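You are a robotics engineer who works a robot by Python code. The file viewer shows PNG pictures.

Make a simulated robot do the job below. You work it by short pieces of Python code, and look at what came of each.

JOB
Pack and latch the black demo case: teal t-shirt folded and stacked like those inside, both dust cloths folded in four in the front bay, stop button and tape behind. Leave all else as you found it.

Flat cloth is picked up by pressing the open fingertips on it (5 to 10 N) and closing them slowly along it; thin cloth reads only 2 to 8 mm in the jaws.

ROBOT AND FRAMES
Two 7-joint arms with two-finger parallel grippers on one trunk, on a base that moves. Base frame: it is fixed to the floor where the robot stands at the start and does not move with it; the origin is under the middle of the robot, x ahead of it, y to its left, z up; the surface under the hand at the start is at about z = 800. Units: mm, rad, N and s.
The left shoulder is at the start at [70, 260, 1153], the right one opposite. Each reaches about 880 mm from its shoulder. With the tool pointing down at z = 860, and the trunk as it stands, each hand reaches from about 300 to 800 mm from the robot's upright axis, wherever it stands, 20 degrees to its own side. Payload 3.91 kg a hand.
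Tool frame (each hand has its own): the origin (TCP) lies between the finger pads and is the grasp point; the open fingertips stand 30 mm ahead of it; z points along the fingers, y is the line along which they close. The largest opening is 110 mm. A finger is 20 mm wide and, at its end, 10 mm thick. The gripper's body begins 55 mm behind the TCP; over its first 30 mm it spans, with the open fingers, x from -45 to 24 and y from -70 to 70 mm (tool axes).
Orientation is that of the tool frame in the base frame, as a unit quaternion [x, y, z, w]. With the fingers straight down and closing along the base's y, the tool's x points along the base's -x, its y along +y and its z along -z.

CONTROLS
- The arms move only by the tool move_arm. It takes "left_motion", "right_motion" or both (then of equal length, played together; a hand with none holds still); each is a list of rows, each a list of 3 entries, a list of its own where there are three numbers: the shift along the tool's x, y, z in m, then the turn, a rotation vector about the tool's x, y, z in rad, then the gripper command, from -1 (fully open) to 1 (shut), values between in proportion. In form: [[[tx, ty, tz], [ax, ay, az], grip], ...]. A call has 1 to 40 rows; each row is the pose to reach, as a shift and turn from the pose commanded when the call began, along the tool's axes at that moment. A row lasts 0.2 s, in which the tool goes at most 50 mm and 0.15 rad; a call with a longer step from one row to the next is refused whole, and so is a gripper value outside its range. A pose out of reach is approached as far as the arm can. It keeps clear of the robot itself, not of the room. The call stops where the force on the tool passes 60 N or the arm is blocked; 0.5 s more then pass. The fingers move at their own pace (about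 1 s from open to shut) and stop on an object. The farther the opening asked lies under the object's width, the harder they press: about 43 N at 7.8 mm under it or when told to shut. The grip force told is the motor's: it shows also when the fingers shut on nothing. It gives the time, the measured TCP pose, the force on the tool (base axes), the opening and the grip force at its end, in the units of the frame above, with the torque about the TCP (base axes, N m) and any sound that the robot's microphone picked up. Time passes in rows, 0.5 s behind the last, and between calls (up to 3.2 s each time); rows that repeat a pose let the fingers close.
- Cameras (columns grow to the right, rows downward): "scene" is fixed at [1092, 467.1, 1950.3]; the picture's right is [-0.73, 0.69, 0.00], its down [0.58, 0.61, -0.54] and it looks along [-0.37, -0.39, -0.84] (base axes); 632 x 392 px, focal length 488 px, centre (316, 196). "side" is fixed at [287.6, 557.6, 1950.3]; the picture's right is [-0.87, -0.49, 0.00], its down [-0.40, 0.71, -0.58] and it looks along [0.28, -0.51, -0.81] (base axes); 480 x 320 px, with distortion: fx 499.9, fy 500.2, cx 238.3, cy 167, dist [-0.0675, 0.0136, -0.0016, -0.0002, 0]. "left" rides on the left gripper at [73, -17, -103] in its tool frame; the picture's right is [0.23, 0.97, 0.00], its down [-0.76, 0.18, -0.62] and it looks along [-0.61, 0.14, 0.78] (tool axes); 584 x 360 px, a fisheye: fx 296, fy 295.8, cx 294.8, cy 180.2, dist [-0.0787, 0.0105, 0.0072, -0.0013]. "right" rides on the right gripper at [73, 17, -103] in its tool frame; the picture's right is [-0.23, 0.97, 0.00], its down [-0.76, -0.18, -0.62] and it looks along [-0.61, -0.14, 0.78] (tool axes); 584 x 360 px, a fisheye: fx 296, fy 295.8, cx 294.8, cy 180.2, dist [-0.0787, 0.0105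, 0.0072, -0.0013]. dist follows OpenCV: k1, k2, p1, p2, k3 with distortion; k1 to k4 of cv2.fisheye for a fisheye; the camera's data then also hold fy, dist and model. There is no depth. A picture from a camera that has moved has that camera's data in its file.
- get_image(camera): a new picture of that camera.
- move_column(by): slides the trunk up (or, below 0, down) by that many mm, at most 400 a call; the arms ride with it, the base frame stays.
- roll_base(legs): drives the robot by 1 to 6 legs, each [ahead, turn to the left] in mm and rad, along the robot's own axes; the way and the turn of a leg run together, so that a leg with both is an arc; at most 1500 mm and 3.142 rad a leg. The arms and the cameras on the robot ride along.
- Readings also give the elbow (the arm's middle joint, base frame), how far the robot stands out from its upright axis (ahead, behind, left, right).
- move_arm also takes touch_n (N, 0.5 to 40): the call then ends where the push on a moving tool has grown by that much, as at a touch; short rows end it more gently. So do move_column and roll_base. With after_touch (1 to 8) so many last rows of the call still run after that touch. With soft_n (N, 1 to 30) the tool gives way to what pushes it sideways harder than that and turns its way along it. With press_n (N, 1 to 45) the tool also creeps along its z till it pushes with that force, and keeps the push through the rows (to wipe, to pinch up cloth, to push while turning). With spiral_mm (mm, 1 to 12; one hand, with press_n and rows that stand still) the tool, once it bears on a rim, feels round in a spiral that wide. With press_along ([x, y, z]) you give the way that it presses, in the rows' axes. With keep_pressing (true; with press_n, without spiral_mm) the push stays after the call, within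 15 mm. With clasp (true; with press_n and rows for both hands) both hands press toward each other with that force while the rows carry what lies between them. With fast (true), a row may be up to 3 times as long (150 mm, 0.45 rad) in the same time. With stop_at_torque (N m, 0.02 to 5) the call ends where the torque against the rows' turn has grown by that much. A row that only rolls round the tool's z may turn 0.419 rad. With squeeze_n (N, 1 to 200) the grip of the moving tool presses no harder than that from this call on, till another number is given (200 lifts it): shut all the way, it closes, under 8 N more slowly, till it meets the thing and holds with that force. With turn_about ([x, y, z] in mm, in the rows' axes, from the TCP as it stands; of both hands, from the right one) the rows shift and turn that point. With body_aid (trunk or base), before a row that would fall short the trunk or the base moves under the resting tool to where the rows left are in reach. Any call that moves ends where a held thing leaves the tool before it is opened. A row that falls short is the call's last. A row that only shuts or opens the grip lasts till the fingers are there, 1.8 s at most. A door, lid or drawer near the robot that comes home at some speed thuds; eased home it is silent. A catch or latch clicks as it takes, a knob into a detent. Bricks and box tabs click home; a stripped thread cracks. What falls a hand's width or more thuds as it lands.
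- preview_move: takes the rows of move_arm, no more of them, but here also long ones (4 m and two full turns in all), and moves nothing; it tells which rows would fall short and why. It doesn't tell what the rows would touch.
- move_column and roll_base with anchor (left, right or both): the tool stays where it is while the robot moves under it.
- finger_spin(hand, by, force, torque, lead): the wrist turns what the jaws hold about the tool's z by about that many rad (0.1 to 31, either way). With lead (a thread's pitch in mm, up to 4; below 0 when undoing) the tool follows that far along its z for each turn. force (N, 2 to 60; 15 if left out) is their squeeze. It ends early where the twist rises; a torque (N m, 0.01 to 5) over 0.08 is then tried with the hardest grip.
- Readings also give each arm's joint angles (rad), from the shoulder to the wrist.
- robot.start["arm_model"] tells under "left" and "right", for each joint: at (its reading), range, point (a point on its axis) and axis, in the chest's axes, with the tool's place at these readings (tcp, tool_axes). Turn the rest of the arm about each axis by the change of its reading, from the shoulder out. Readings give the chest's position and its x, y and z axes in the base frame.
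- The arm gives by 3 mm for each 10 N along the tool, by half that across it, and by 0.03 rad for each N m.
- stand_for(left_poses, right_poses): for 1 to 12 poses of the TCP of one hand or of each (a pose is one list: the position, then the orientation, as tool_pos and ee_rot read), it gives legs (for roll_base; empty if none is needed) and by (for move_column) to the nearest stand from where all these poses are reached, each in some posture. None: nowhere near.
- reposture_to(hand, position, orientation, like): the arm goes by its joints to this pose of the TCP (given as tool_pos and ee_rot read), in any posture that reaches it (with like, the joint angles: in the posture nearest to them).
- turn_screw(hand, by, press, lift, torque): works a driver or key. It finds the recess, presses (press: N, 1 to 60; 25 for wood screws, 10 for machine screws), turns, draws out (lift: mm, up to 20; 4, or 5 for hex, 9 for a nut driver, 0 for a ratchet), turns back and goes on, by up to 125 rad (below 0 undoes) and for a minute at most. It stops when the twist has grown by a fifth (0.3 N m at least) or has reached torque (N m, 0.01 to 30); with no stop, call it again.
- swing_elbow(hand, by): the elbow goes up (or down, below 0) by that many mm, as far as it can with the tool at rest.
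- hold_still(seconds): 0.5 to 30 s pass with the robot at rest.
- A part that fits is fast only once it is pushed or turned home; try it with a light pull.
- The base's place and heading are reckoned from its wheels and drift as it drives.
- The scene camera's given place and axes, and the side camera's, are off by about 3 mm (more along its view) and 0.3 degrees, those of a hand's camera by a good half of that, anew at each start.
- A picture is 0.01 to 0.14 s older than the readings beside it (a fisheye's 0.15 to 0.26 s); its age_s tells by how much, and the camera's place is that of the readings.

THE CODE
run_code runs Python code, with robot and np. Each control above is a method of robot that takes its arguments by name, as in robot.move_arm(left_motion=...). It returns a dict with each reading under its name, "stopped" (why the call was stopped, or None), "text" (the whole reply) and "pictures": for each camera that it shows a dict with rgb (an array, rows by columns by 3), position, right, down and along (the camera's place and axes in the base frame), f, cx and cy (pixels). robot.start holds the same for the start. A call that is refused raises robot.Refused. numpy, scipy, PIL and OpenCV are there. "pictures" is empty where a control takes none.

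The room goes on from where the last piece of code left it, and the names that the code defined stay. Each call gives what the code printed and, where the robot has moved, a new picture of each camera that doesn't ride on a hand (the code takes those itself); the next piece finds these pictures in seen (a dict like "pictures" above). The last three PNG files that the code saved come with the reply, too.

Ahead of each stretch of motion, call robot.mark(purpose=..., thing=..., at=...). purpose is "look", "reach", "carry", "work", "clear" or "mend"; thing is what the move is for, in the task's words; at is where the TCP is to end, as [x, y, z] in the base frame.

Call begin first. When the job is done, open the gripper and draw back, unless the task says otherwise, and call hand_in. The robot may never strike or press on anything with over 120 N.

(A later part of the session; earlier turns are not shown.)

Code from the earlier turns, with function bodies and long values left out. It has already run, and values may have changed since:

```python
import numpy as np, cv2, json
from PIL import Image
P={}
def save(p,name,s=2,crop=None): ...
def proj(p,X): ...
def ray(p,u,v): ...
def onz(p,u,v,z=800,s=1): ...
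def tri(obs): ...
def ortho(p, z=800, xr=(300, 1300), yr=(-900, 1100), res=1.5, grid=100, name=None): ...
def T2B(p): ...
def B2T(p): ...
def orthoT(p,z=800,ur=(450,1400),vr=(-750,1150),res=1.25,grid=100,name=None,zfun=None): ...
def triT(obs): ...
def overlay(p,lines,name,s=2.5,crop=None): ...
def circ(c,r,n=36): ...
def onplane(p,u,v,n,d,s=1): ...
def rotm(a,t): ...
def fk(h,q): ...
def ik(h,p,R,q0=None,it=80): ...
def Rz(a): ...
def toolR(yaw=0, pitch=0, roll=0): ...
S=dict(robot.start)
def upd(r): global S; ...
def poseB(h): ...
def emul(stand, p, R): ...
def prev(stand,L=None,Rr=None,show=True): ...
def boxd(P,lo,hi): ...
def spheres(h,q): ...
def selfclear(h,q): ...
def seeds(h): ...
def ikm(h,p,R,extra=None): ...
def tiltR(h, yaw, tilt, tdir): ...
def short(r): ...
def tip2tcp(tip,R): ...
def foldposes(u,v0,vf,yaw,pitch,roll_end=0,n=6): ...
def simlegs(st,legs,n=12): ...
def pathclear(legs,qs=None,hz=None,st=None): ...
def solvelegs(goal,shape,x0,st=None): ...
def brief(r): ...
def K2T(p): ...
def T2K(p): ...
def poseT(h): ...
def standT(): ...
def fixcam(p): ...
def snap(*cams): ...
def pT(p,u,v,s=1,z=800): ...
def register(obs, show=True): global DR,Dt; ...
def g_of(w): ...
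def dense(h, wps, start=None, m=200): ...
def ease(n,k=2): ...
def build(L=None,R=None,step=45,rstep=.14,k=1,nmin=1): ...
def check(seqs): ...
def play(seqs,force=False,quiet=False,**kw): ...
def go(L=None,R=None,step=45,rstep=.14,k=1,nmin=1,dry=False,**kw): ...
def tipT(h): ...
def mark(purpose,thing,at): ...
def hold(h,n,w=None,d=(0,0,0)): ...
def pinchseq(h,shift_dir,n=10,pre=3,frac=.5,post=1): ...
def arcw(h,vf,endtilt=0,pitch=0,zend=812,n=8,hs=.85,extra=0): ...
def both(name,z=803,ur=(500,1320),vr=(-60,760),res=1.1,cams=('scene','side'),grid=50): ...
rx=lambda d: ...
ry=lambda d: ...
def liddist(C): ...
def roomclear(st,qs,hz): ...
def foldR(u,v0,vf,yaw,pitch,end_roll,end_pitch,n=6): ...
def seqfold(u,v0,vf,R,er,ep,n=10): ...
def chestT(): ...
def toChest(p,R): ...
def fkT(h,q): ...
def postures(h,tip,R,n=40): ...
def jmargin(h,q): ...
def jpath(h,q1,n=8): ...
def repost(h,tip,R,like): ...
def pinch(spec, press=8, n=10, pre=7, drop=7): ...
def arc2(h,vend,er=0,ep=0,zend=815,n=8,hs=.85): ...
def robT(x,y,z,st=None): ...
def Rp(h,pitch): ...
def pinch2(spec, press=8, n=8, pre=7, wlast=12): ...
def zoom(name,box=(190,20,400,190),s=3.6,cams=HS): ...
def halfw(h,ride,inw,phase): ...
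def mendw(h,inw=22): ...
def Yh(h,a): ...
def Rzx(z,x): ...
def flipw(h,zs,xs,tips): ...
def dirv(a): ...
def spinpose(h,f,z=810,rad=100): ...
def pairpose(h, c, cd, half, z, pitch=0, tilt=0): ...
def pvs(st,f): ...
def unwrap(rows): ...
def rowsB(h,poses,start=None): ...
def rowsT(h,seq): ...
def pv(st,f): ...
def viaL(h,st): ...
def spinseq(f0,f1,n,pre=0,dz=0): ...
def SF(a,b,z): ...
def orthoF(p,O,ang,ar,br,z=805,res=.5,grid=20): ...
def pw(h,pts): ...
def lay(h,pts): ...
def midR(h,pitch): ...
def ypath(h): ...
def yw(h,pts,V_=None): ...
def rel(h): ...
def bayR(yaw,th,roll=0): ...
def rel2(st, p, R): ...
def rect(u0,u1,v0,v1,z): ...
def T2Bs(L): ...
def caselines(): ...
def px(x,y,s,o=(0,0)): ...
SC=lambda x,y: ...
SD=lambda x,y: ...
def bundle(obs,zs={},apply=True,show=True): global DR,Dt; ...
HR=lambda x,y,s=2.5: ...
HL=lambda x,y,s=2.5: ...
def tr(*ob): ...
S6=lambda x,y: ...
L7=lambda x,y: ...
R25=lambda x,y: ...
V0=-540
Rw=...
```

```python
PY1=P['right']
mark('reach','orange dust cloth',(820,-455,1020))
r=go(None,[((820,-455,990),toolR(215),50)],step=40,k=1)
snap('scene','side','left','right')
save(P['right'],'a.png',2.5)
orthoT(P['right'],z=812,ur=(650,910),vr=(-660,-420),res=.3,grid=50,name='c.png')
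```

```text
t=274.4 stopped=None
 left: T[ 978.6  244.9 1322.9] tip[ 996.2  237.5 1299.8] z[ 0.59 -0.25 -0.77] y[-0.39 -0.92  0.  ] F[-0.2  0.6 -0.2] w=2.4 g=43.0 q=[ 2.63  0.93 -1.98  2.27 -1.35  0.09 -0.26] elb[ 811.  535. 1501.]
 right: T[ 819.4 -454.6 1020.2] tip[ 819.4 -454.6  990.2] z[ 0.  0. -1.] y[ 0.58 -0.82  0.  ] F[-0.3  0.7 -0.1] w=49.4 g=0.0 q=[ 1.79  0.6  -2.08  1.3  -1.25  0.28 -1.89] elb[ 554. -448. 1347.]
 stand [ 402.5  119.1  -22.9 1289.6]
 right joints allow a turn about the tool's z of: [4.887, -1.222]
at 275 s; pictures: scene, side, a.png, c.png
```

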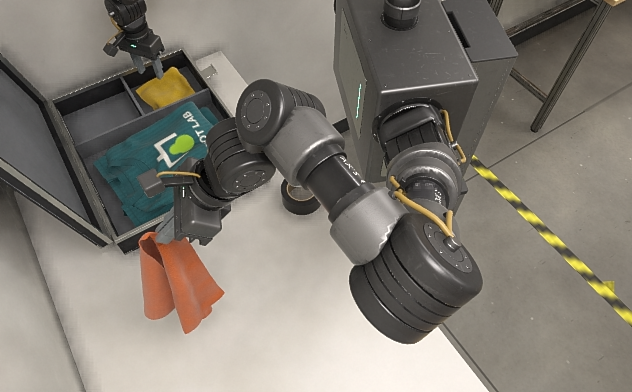

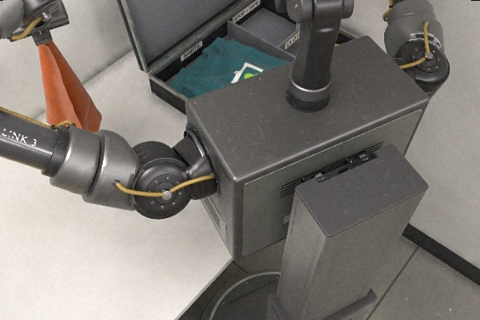

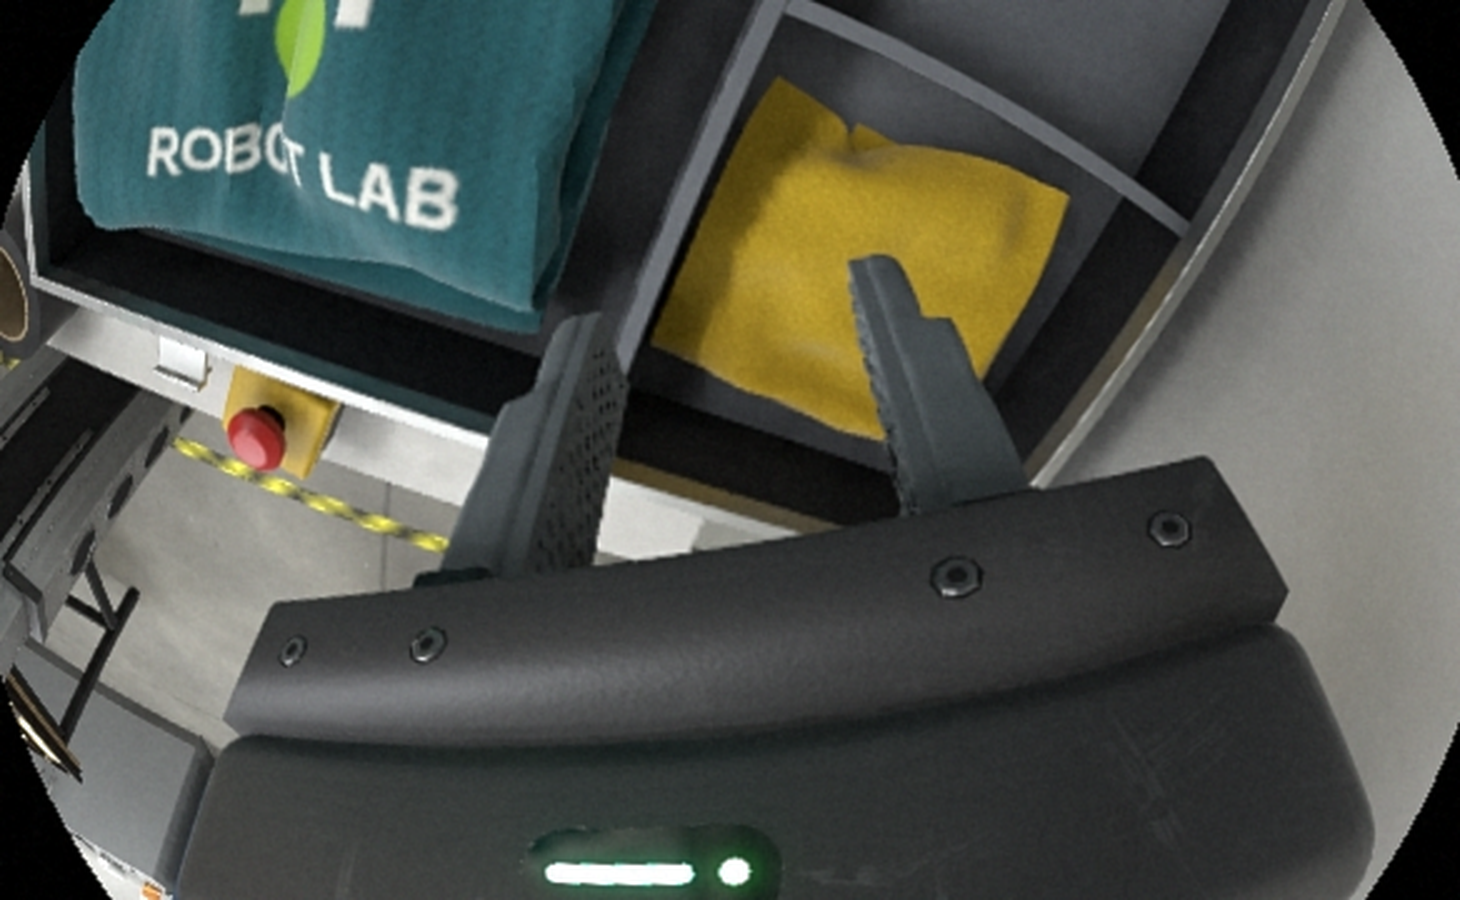

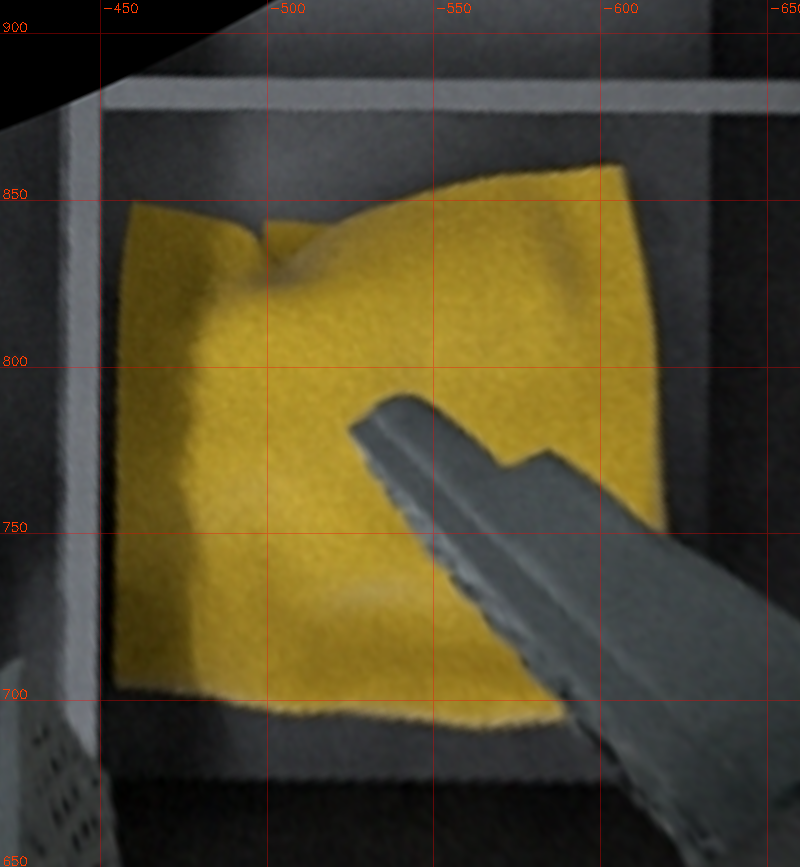

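```python
PY2=P['right']
def enh(p,crop,s,name,g=1.0):
    a=np.asarray(p['rgb']).astype(float)[crop[1]:crop[3],crop[0]:crop[2]]
    a=255*(a/a.max())**g
    Image.fromarray(a.astype(np.uint8)).resize((int(a.shape[1]*s),int(a.shape[0]*s)),Image.BICUBIC).save(name)
enh(PY2,(290,15,440,110),9,'a.png')
enh(PY1,(300,0,420,100),9,'b.png')
enh(P['scene'],(125,55,205,120),14,'c.png')
```

```text
at 275 s; pictures: a.png, b.png, c.png
```

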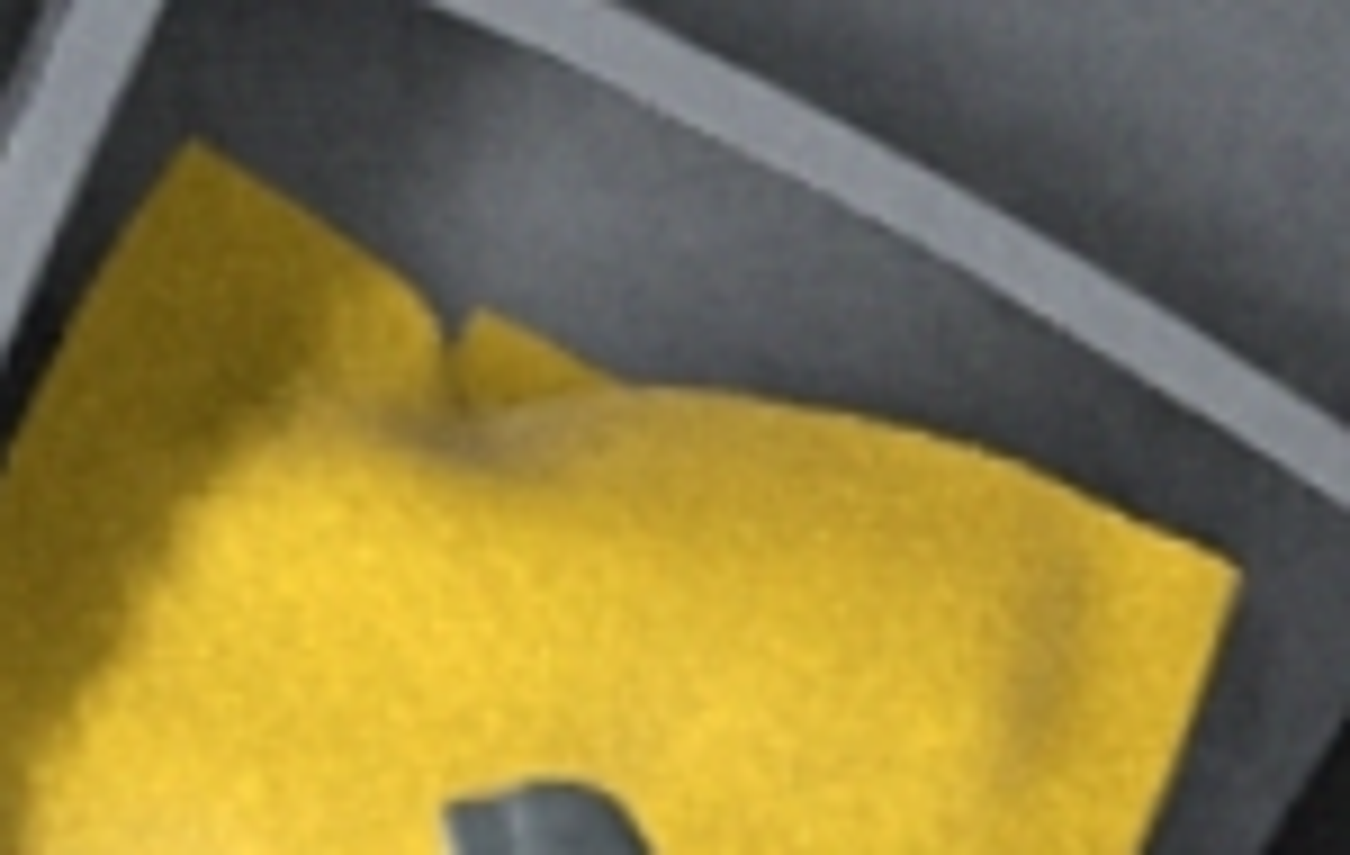

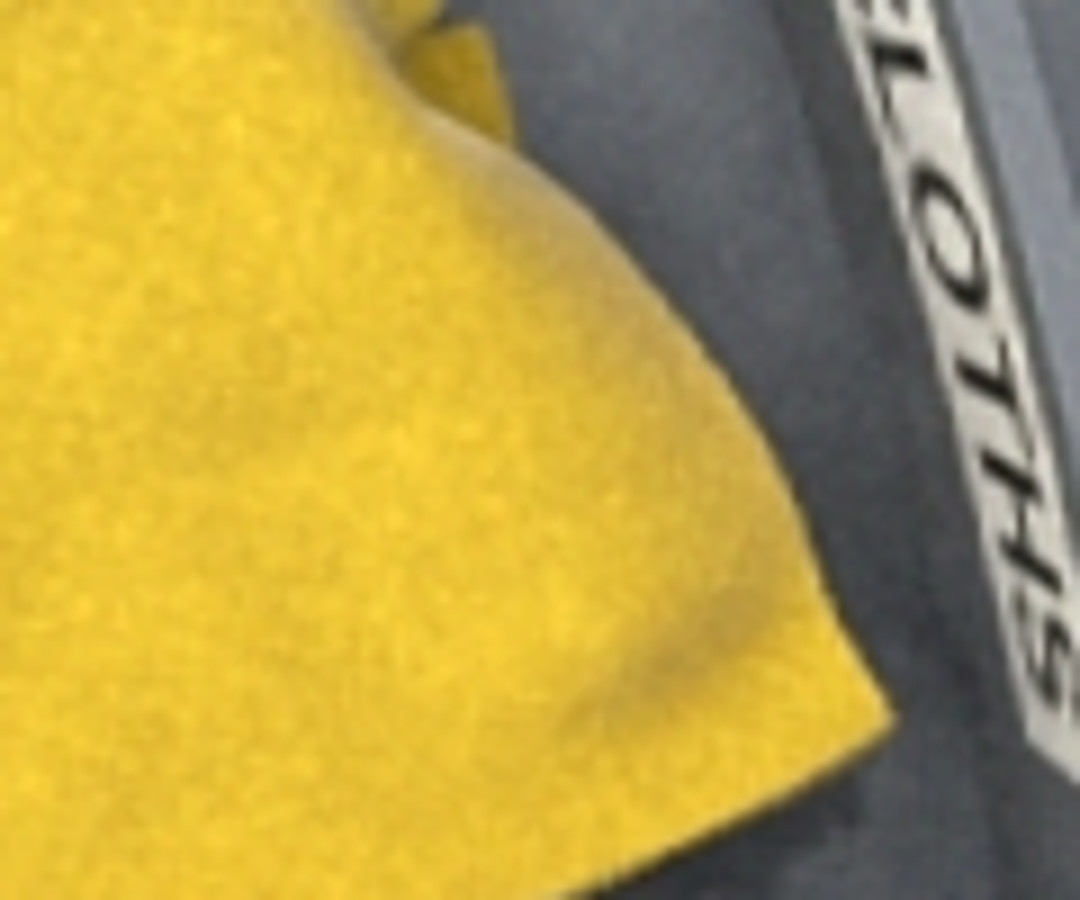

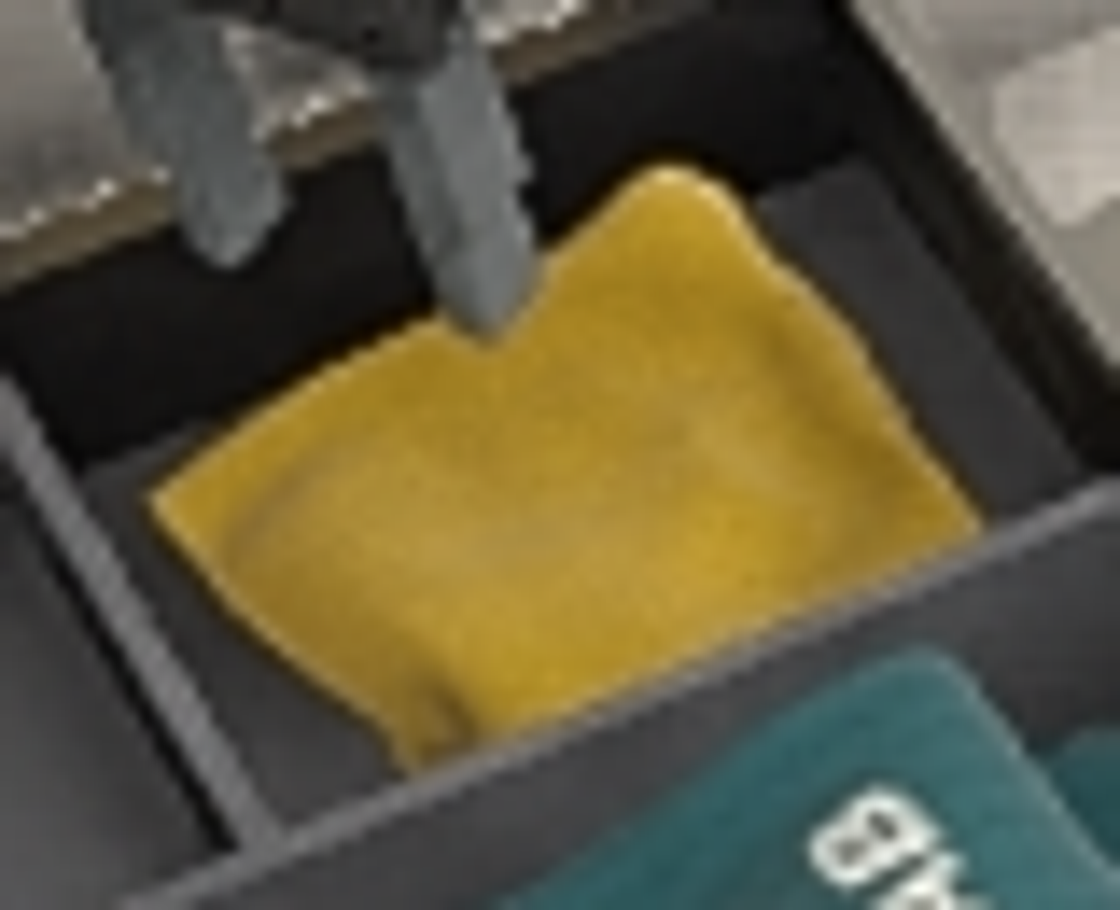

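```python
enh(P['scene'],(120,215,245,345),7,'a.png',.8)
enh(P['side'],(10,10,130,150),7,'b.png',.8)
enh(P['left'],(210,50,350,200),6,'c.png',.8)
```

```text
at 275 s; pictures: a.png, b.png, c.png
```

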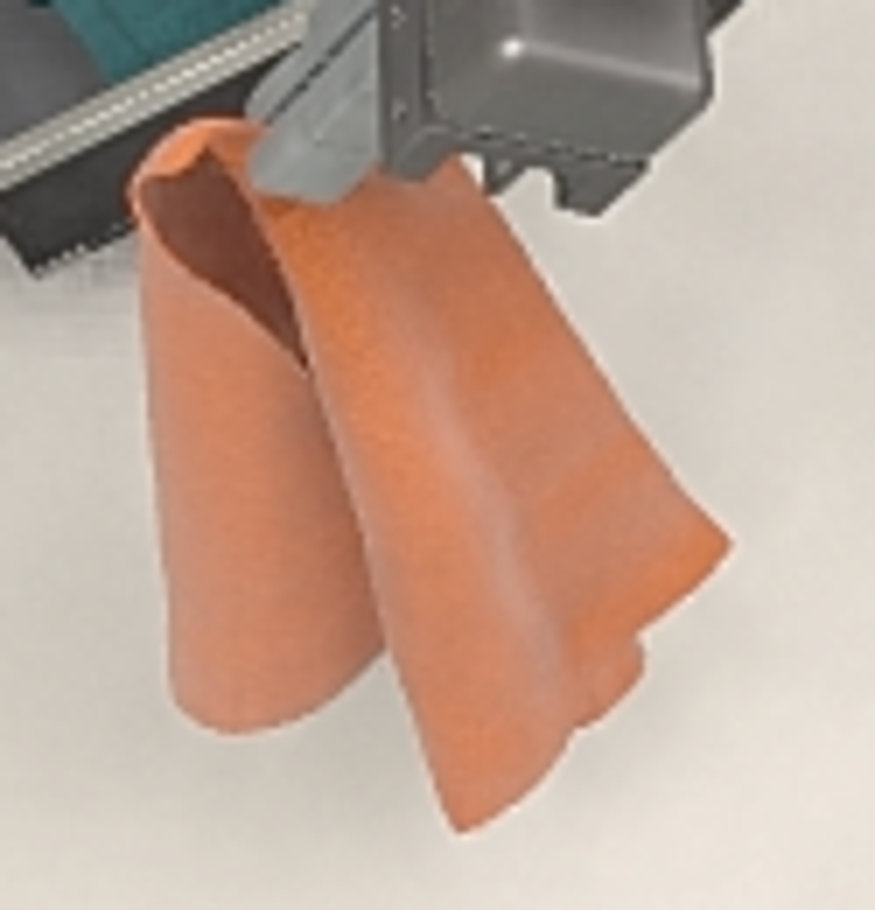

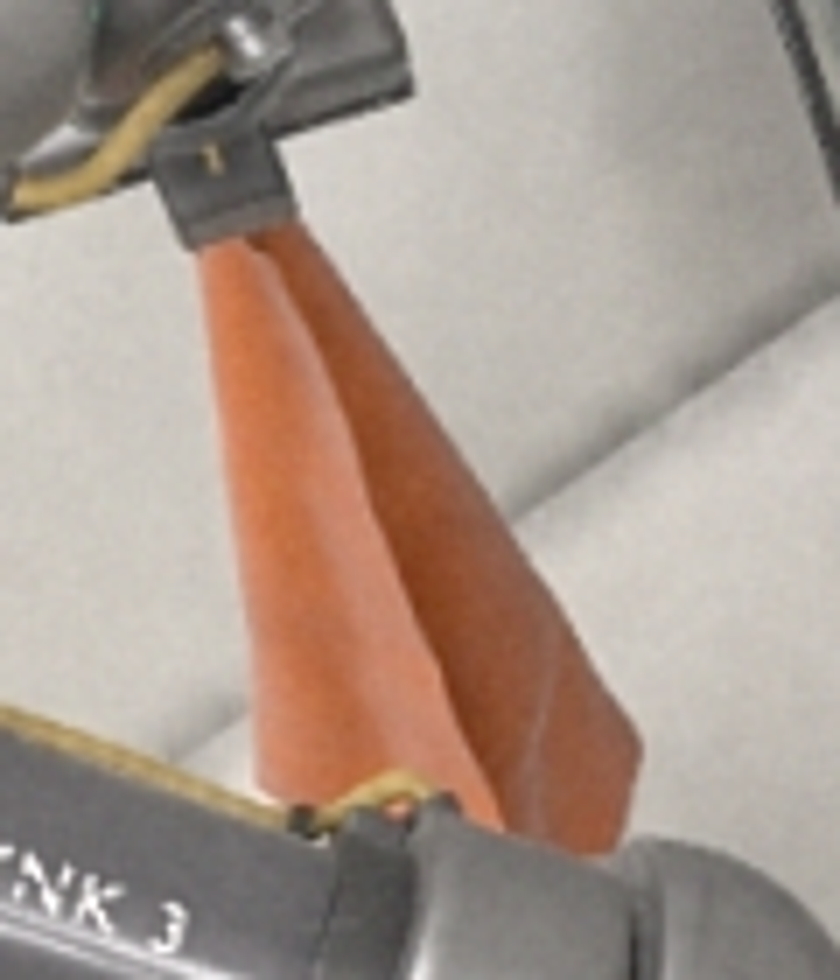

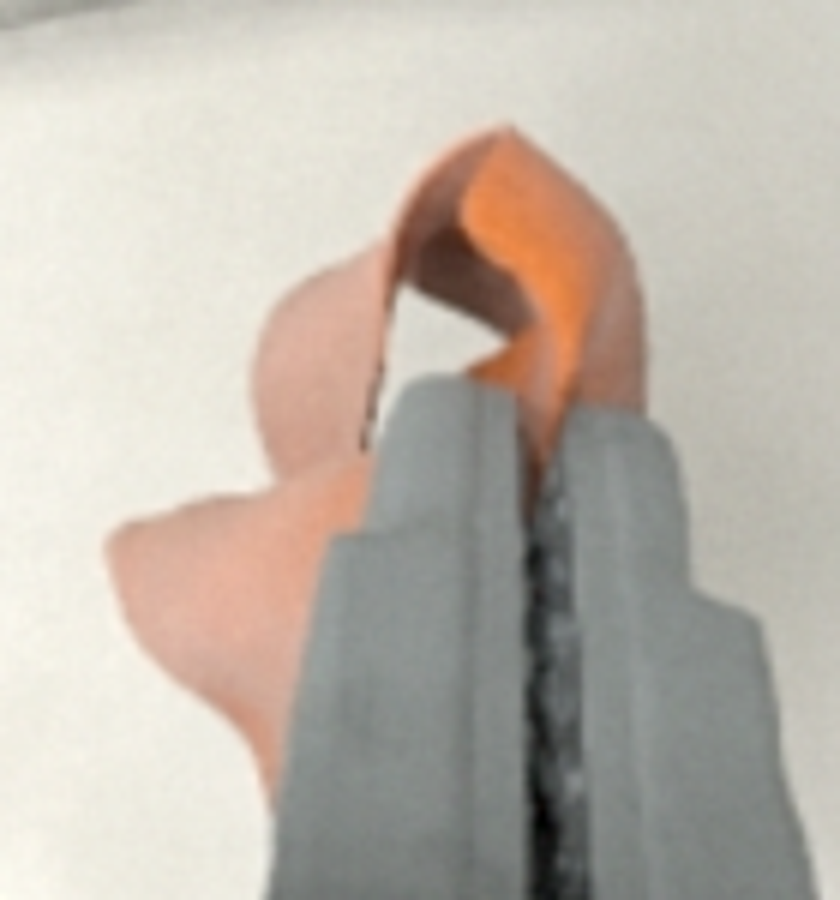

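```python
g=tipT('left');print('grip',g)
A=(P['scene'],px(732,545,7,(120,215)));B=(P['scene'],px(460,833,7,(120,215)));B2=(P['left'],px(107,545,6,(210,50)));C=(P['side'],px(640,750,7,(10,10)))
b,e=tr(B,B2);print('B',b,e,np.linalg.norm(b-g))
print('A-C',tr(A,C))
for nm,o in (('A',A),('C',C)):
    for z in (1080,1050,1020,990,960):
        X=B2T(onz(o[0],o[1][0],o[1][1],z));print(nm,X.round(),round(np.linalg.norm(X-g)))
```

```text
grip [ 996.24308338  237.47212496 1299.82592885]
B [1042.6  286.1 1027.9] [0.6, 0.6] 280.10238259004393
A-C (array([ 943. ,  225.4, 1032.7]), [26.4, 26.4])
A [ 946.  275. 1080.] 229
A [ 944.  262. 1050.] 256
A [ 943.  249. 1020.] 285
A [941. 235. 990.] 315
A [940. 222. 960.] 345
C [ 912.  217. 1080.] 236
C [ 937.  204. 1050.] 259
C [ 963.  191. 1020.] 286
C [988. 178. 990.] 316
C [1013.  165.  960.] 348
at 275 s; pictures: none, as the robot has not moved
```

```python
st0=standT();Q=Rz(np.radians(st0[2]))
Rg=toolR(45,70);print(Rg[:,2].round(2),Rg[:,0].round(2))
Ar=np.array([610,50,1022.]);pre=Ar-125*Rg[:,2]
Rw=[(robT(560,-260,1050),Q@toolR(140,25),44),(robT(*pre),Q@Rg,44)]
s=go(None,Rw,step=45,dry=True)
def foldR(h,p,t=25): return ry(p)@toolR(-90 if h=='left' else 90,t)
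def RB(p,R): return (tip2tcp(robT(*p),Q@R),Q@R)
Ls=[((500,340,1300),ry(40)@toolR(-180)),((663,60,1300),ry(40)@toolR(-180)),((663,60,1300),ry(40)@toolR(-180)),((600,135,1130),foldR('left',15,35)),((540,135,1090),foldR('left',10,35)),((700,135,940),foldR('left',0,30)),((620,135,900),foldR('left',20)),((560,135,825),foldR('left',32))]
Rs=[((560,-260,1050),toolR(140,25)),(pre,Rg),(Ar+20*Rg[:,2],Rg),((600,-135,1130),foldR('right',15,30)),((540,-135,1090),foldR('right',10,30)),((700,-135,940),foldR('right',0,28)),((620,-135,900),foldR('right',20)),((560,-135,825),foldR('right',32))]
r=robot.preview_move(left_motion=rowsT('left',[(*RB(p,R),0) for p,R in Ls]),right_motion=rowsT('right',[(*RB(p,R),0) for p,R in Rs]));print(r['text'])
```

```text
[ 0.66  0.66 -0.34] [-0.24 -0.24 -0.94]
27 every row is in reach
every row is in reach
at 275 s; pictures: scene, side
```

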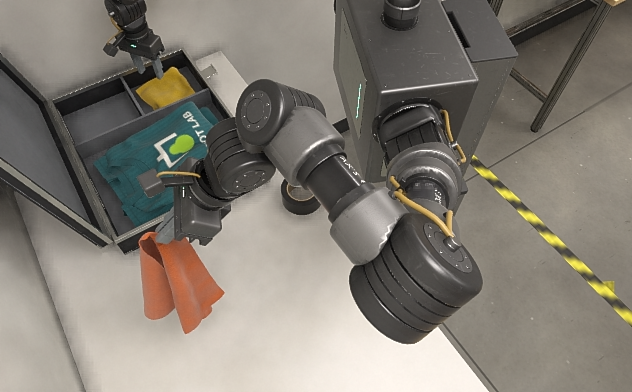

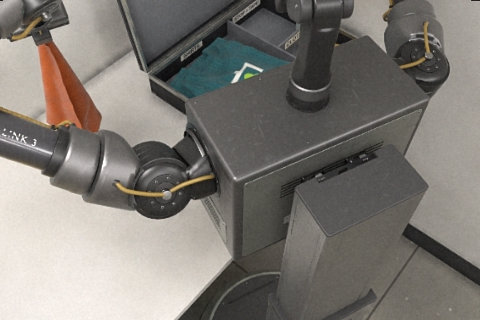

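```python
q=np.array(S['right_joint angles']);cl=[]
for pp,Rr,w in s['right']:
    q,n=ik('right',*toChest(pp,Rr),q);c=roomclear(standT(),{'right':q},standT()[3]);cl.append((round(c['wallR']),round(c['lid']),*fkT('right',q)[2][3].round()))
print(np.array(cl)[::3])
assert min(c[0] for c in cl)>25
mark('reach','orange dust cloth',(985,290,1030))
r=go(None,Rw,step=45,k=1)
legs=[[0,float(np.radians(12-standT()[2]))]]
pcx=pathclear(legs);print(pcx)
assert min(pcx[1].values())>40
r=upd(robot.roll_base(legs=legs));brief(r)
snap('scene','side','left','right')
Image.fromarray(np.vstack([np.hstack([P['left']['rgb'],P['right']['rgb']]).astype(np.uint8)])).resize((1752,540),Image.LANCZOS).save('a.png')
```

```text
[[ 118.  213.  592. -446. 1347.]
 [ 130.  199.  617. -426. 1349.]
 [ 150.  200.  636. -404. 1363.]
 [ 151.  216.  642. -395. 1369.]
 [ 156.  234.  632. -407. 1366.]
 [ 117.  247.  569. -466. 1323.]
 [  86.  264.  508. -499. 1267.]
 [  78.  271.  477. -504. 1220.]
 [  97.  259.  493. -482. 1163.]]
t=280.4 stopped=None
 left: T[ 978.4  245.  1322.7] tip[ 996.1  237.5 1299.6] z[ 0.59 -0.25 -0.77] y[-0.39 -0.92  0.  ] F[-0.3  0.3 -0.4] w=2.4 g=43.4 q=[ 2.63  0.93 -1.98  2.27 -1.35  0.1  -0.26] elb[ 811.  535. 1500.]
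 right: T[ 849.4 -128.1 1076. ] tip[ 875.6 -117.5 1065.7] z[ 0.87  0.35 -0.34] y[-0.37  0.93  0.01] F[ 0.4  0.9 -1.8] w=43.5 g=0.0 q=[ 1.04  0.72 -1.42  2.26 -0.16 -0.81  1.31] elb[ 487. -454. 1138.]
 stand [ 402.4  119.1  -22.9 1288.4]
 right joints allow a turn about the tool's z of: [1.745, -4.189]
(array([402.4, 119.1,  12. ]), {'wallR': 120, 'wallB': 287, 'lid': 213, 'col': 160, 'legs': 433})
t=283.0 stopped=None
 left: T[ 804.5  550.4 1322.7] tip[ 823.3  554.4 1299.6] z[ 0.63  0.13 -0.77] y[ 0.21 -0.98  0.  ] F[-0.   0.1 -0.4] w=2.4 g=43.2 q=[ 2.63  0.93 -1.98  2.27 -1.35  0.1  -0.26] elb[ 505.  700. 1500.]
 right: T[ 910.8  170.7 1075.8] tip[ 926.2  194.3 1065.5] z[ 0.51  0.79 -0.34] y[-0.84  0.55  0.01] F[-0.4  1.2 -1.5] w=43.5 g=0.1 q=[ 1.04  0.72 -1.42  2.26 -0.16 -0.81  1.31] elb[ 803. -297. 1138.]
 stand [ 402.9  118.8   11.8 1288.4]
at 285 s; pictures: scene, side, a.png
```

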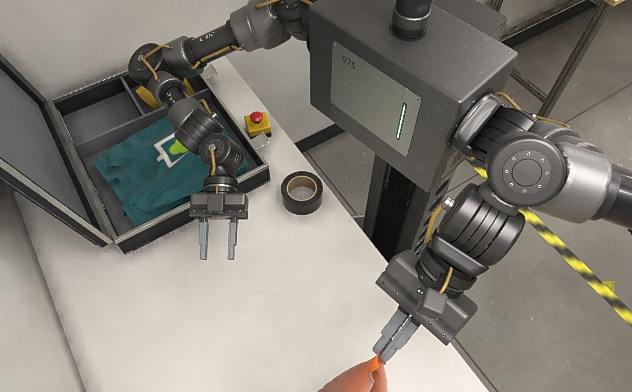

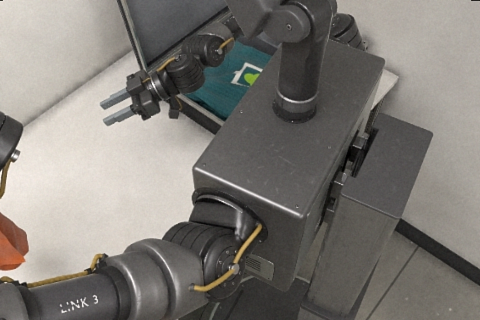

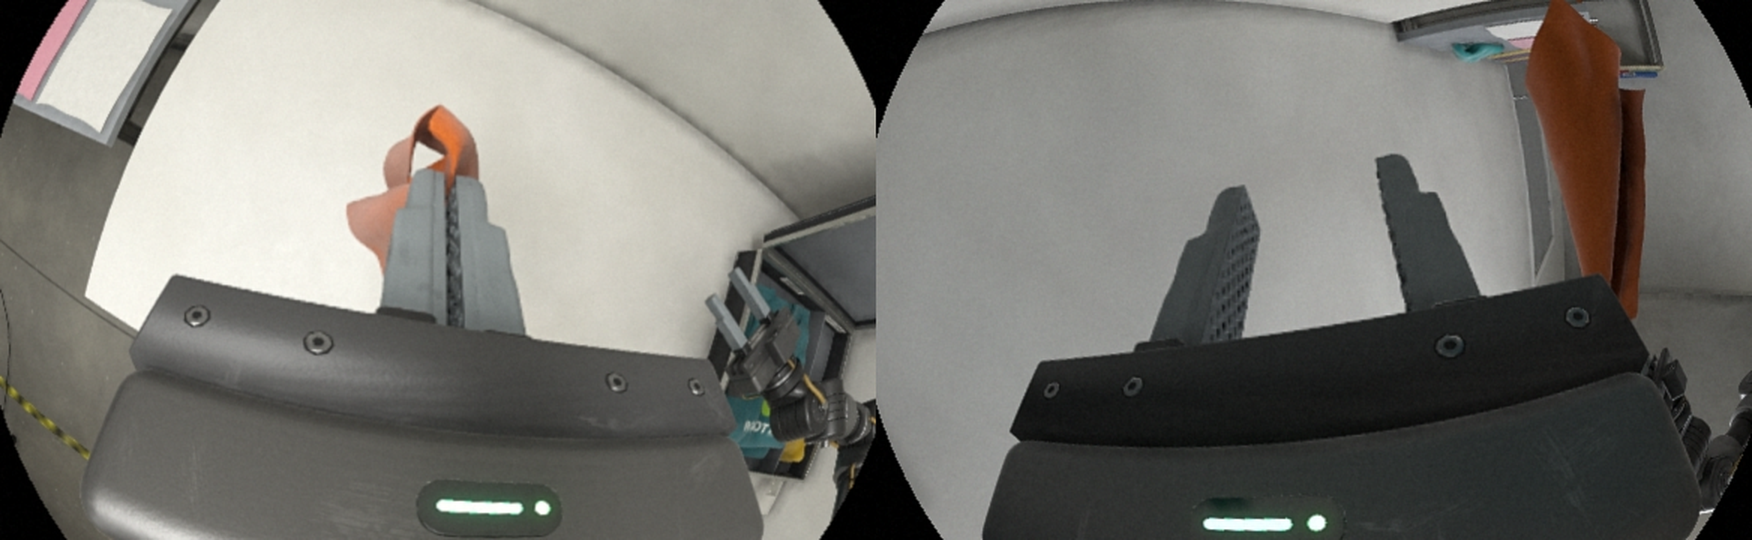

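```python
PR0=P['right'];gL0=tipT('left').copy()
st0=standT();Q=Rz(np.radians(st0[2]))
mark('carry','orange dust cloth',robT(645,60,1323))
r=go([(robT(663,60,1300),Q@ry(40)@toolR(-180),0)],None,step=30,k=3)
snap('scene','side','left','right')
Image.fromarray(np.asarray(P['right']['rgb'])[::-1,::-1].astype(np.uint8)).resize((1460,900),Image.LANCZOS).save('a.png')
enh(P['scene'],(100,200,270,392),5,'b.png',.8)
enh(P['side'],(0,0,170,190),5,'c.png',.8)
```

```text
t=289.9 stopped=None
 left: T[1020.2  308.7 1323.3] tip[1039.2  312.5 1300.4] z[ 0.63  0.13 -0.76] y[ 0.2  -0.98  0.  ] F[-0.6  0.1 -0.3] w=2.4 g=42.9 q=[ 2.34  0.08 -1.99  1.49 -1.16  0.1  -0.16] elb[ 698.  444. 1543.]
 right: T[ 910.5  171.  1076. ] tip[ 925.9  194.6 1065.7] z[ 0.51  0.79 -0.34] y[-0.84  0.55  0.01] F[-0.2  1.1 -1.7] w=43.5 g=0.2 q=[ 1.04  0.72 -1.42  2.26 -0.16 -0.81  1.31] elb[ 802. -298. 1137.]
 stand [ 402.5  119.4   11.7 1288.3]
 left joints allow a turn about the tool's z of: [3.142, -3.142]
at 292 s; pictures: scene, side, a.png, b.png, c.png
```

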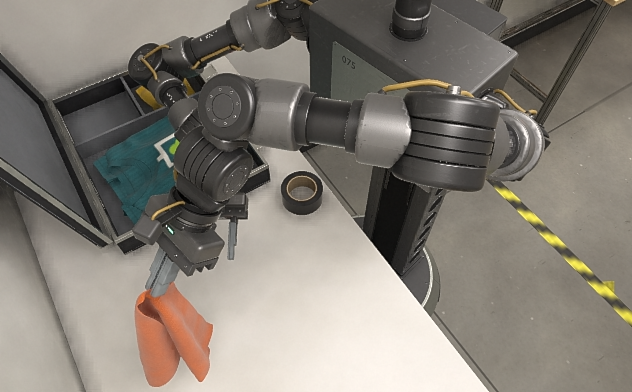

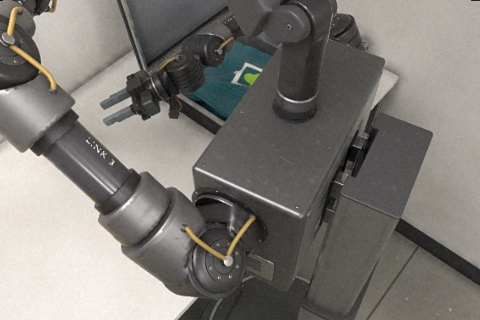

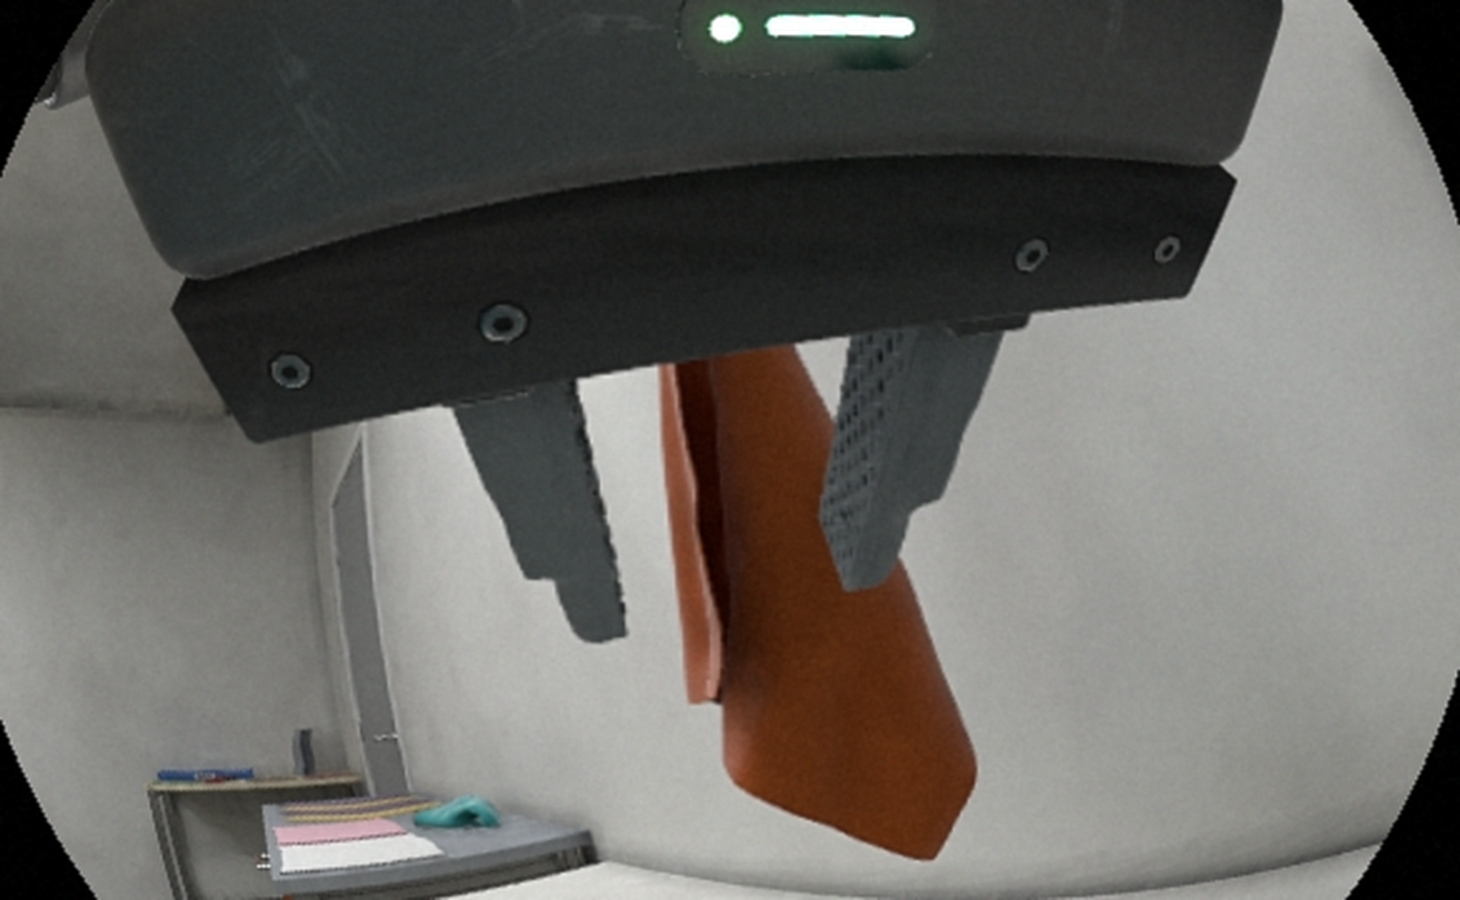

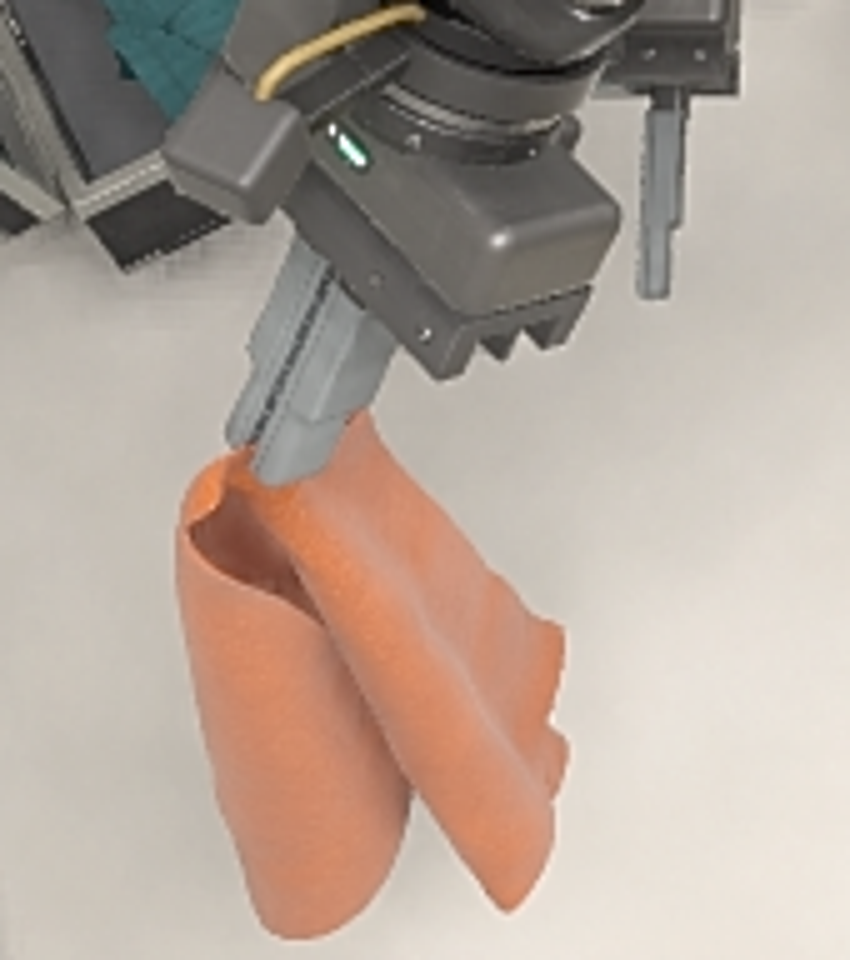

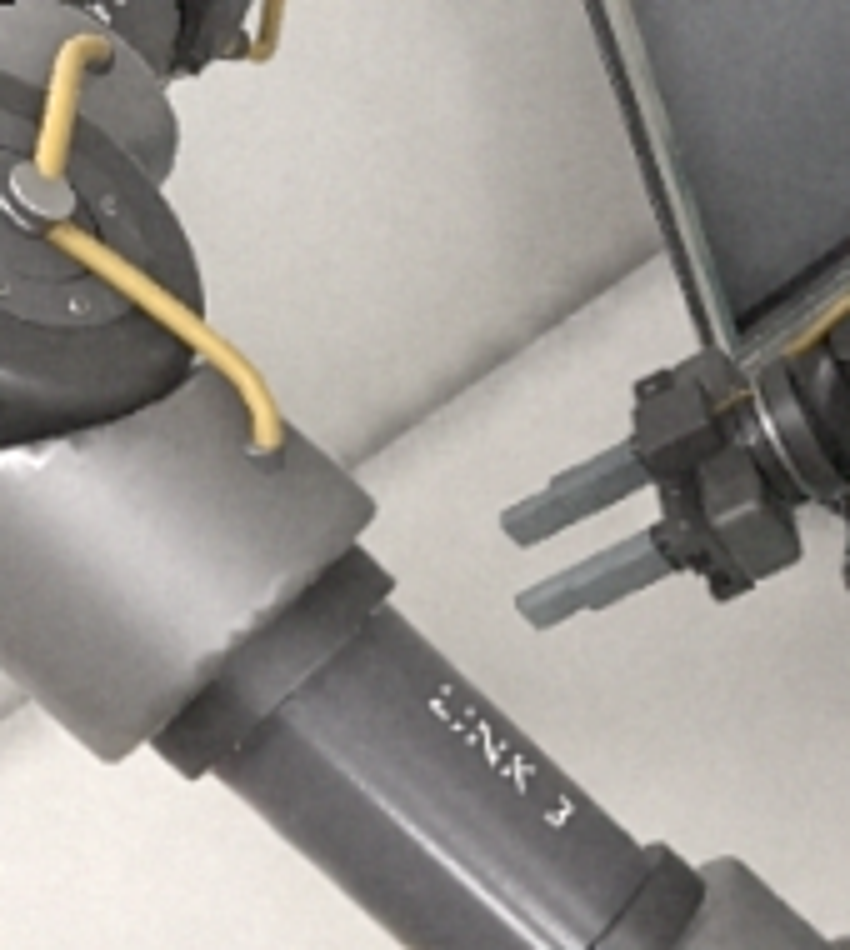

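```python
RF=lambda x,y:(P['right'],px(1459-x,899-y,2.5))
S5=lambda x,y:(P['scene'],px(x,y,5,(100,200)))
pr,Rr=poseT('right');tipr=tipT('right')
# local offset of the scene camera, from the right hand's finger
f=[tipr+s_*(43.5/2+5)*Rr[:,1] for s_ in(1,-1)]
print([((proj(P['scene'],T2B(x))-[100,200]+.5)*5-.5).round() for x in f], ((proj(P['scene'],T2B(tipT('left')))-[100,200]+.5)*5-.5).round())
for nm,a,b in [('A',RF(712,697),S5(563,626)),('B',RF(690,702),S5(508,911)),('fl',RF(726,765),S5(568,750)),('edge',RF(697,500),S5(497,573))]:
    X,e=tr(a,b);print(nm,X,e,'tool',(Rr.T@(X-tipr)).round(1),round(np.linalg.norm(X-tipT('left'))))
Image.fromarray(np.asarray(PR0['rgb'])[::-1,::-1][180:360,30:200].astype(np.uint8)).resize((850,900),Image.LANCZOS).save('a.png')
a=np.asarray(P['right']['rgb'])[::-1,::-1][200:350,240:400].astype(float)
Image.fromarray((255*(a/255)**.7).astype(np.uint8)).resize((960,900),Image.LANCZOS).save('b.png')
```

```text
[array([648., 292.]), array([514., 291.])] [263. 446.]
A [ 994.   300.4 1036. ] [1.9, 1.9] tool [-15.2   0.6 128.4] 269
B [1051.9  386.9 1034.7] [4.4, 4.4] tool [-49.7  -0.5 226.6] 276
fl [1015.1  332.1 1004.2] [3.0, 3.0] tool [1.60e+00 1.00e-01 1.75e+02] 298
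edge [1005.4  299.  1112. ] [3.1, 3.1] tool [-88.4  -9.2 107. ] 192
at 292 s; pictures: a.png, b.png
```

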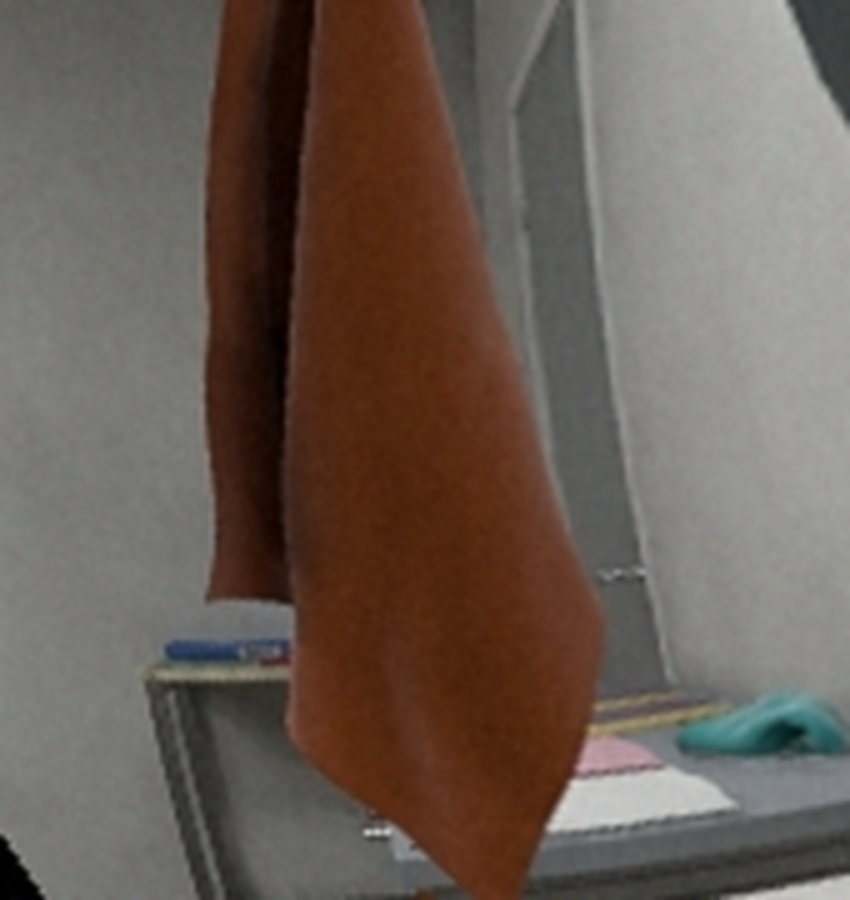

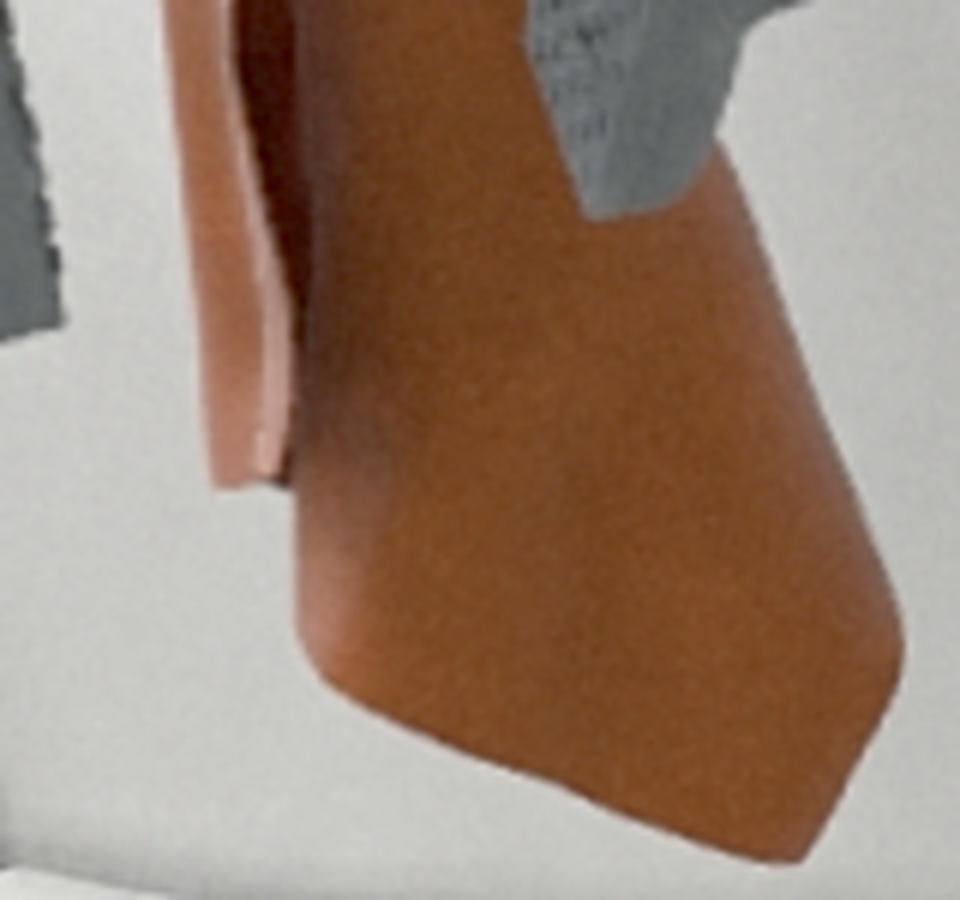

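```python
A3=np.array([993,299,1036.]);yawg=np.degrees(np.arctan2(Rr[1,2],Rr[0,2]))-3
Rg2=toolR(yawg,88);zg=Rg2[:,2];yg=Rg2[:,1]
tg=A3+23*zg+np.array([0,0,14])+2*yg
Rw=[(tg-70*zg+[0,0,4],toolR(yawg+1,82),36),(tg-35*zg,Rg2,34),(tg,Rg2,32)]
s=go(None,Rw,step=22,dry=True)
r=go(None,Rw,step=22,k=2)
snap('scene','side','left','right')
Image.fromarray((255*(np.asarray(P['right']['rgb'])[::-1,::-1]/255.)**.75).astype(np.uint8)).resize((1460,900),Image.LANCZOS).save('a.png')
enh(P['scene'],(100,200,270,392),5,'b.png',.8)
```

```text
8 every row is in reach
t=295.4 stopped=None
 left: T[1020.6  308.9 1322.9] tip[1039.6  312.8 1300. ] z[ 0.63  0.13 -0.76] y[ 0.2  -0.98  0.  ] F[-0.4  0.1 -0.4] w=2.4 g=42.5 q=[ 2.34  0.08 -2.    1.49 -1.16  0.1  -0.16] elb[ 698.  444. 1543.]
 right: T[ 987.4  294.4 1049.7] tip[1005.1  318.6 1048.7] z[ 0.59  0.81 -0.03] y[-0.81  0.59  0.  ] F[ 0.4  1.7 -1.9] w=31.3 g=0.0 q=[ 0.83  0.34 -1.35  1.72  0.33 -0.46  0.8 ] elb[ 791. -169. 1046.]
 stand [ 402.7  119.2   11.7 1289. ]
 right joints allow a turn about the tool's z of: [2.793, -4.363]
at 296 s; pictures: scene, side, a.png, b.png
```

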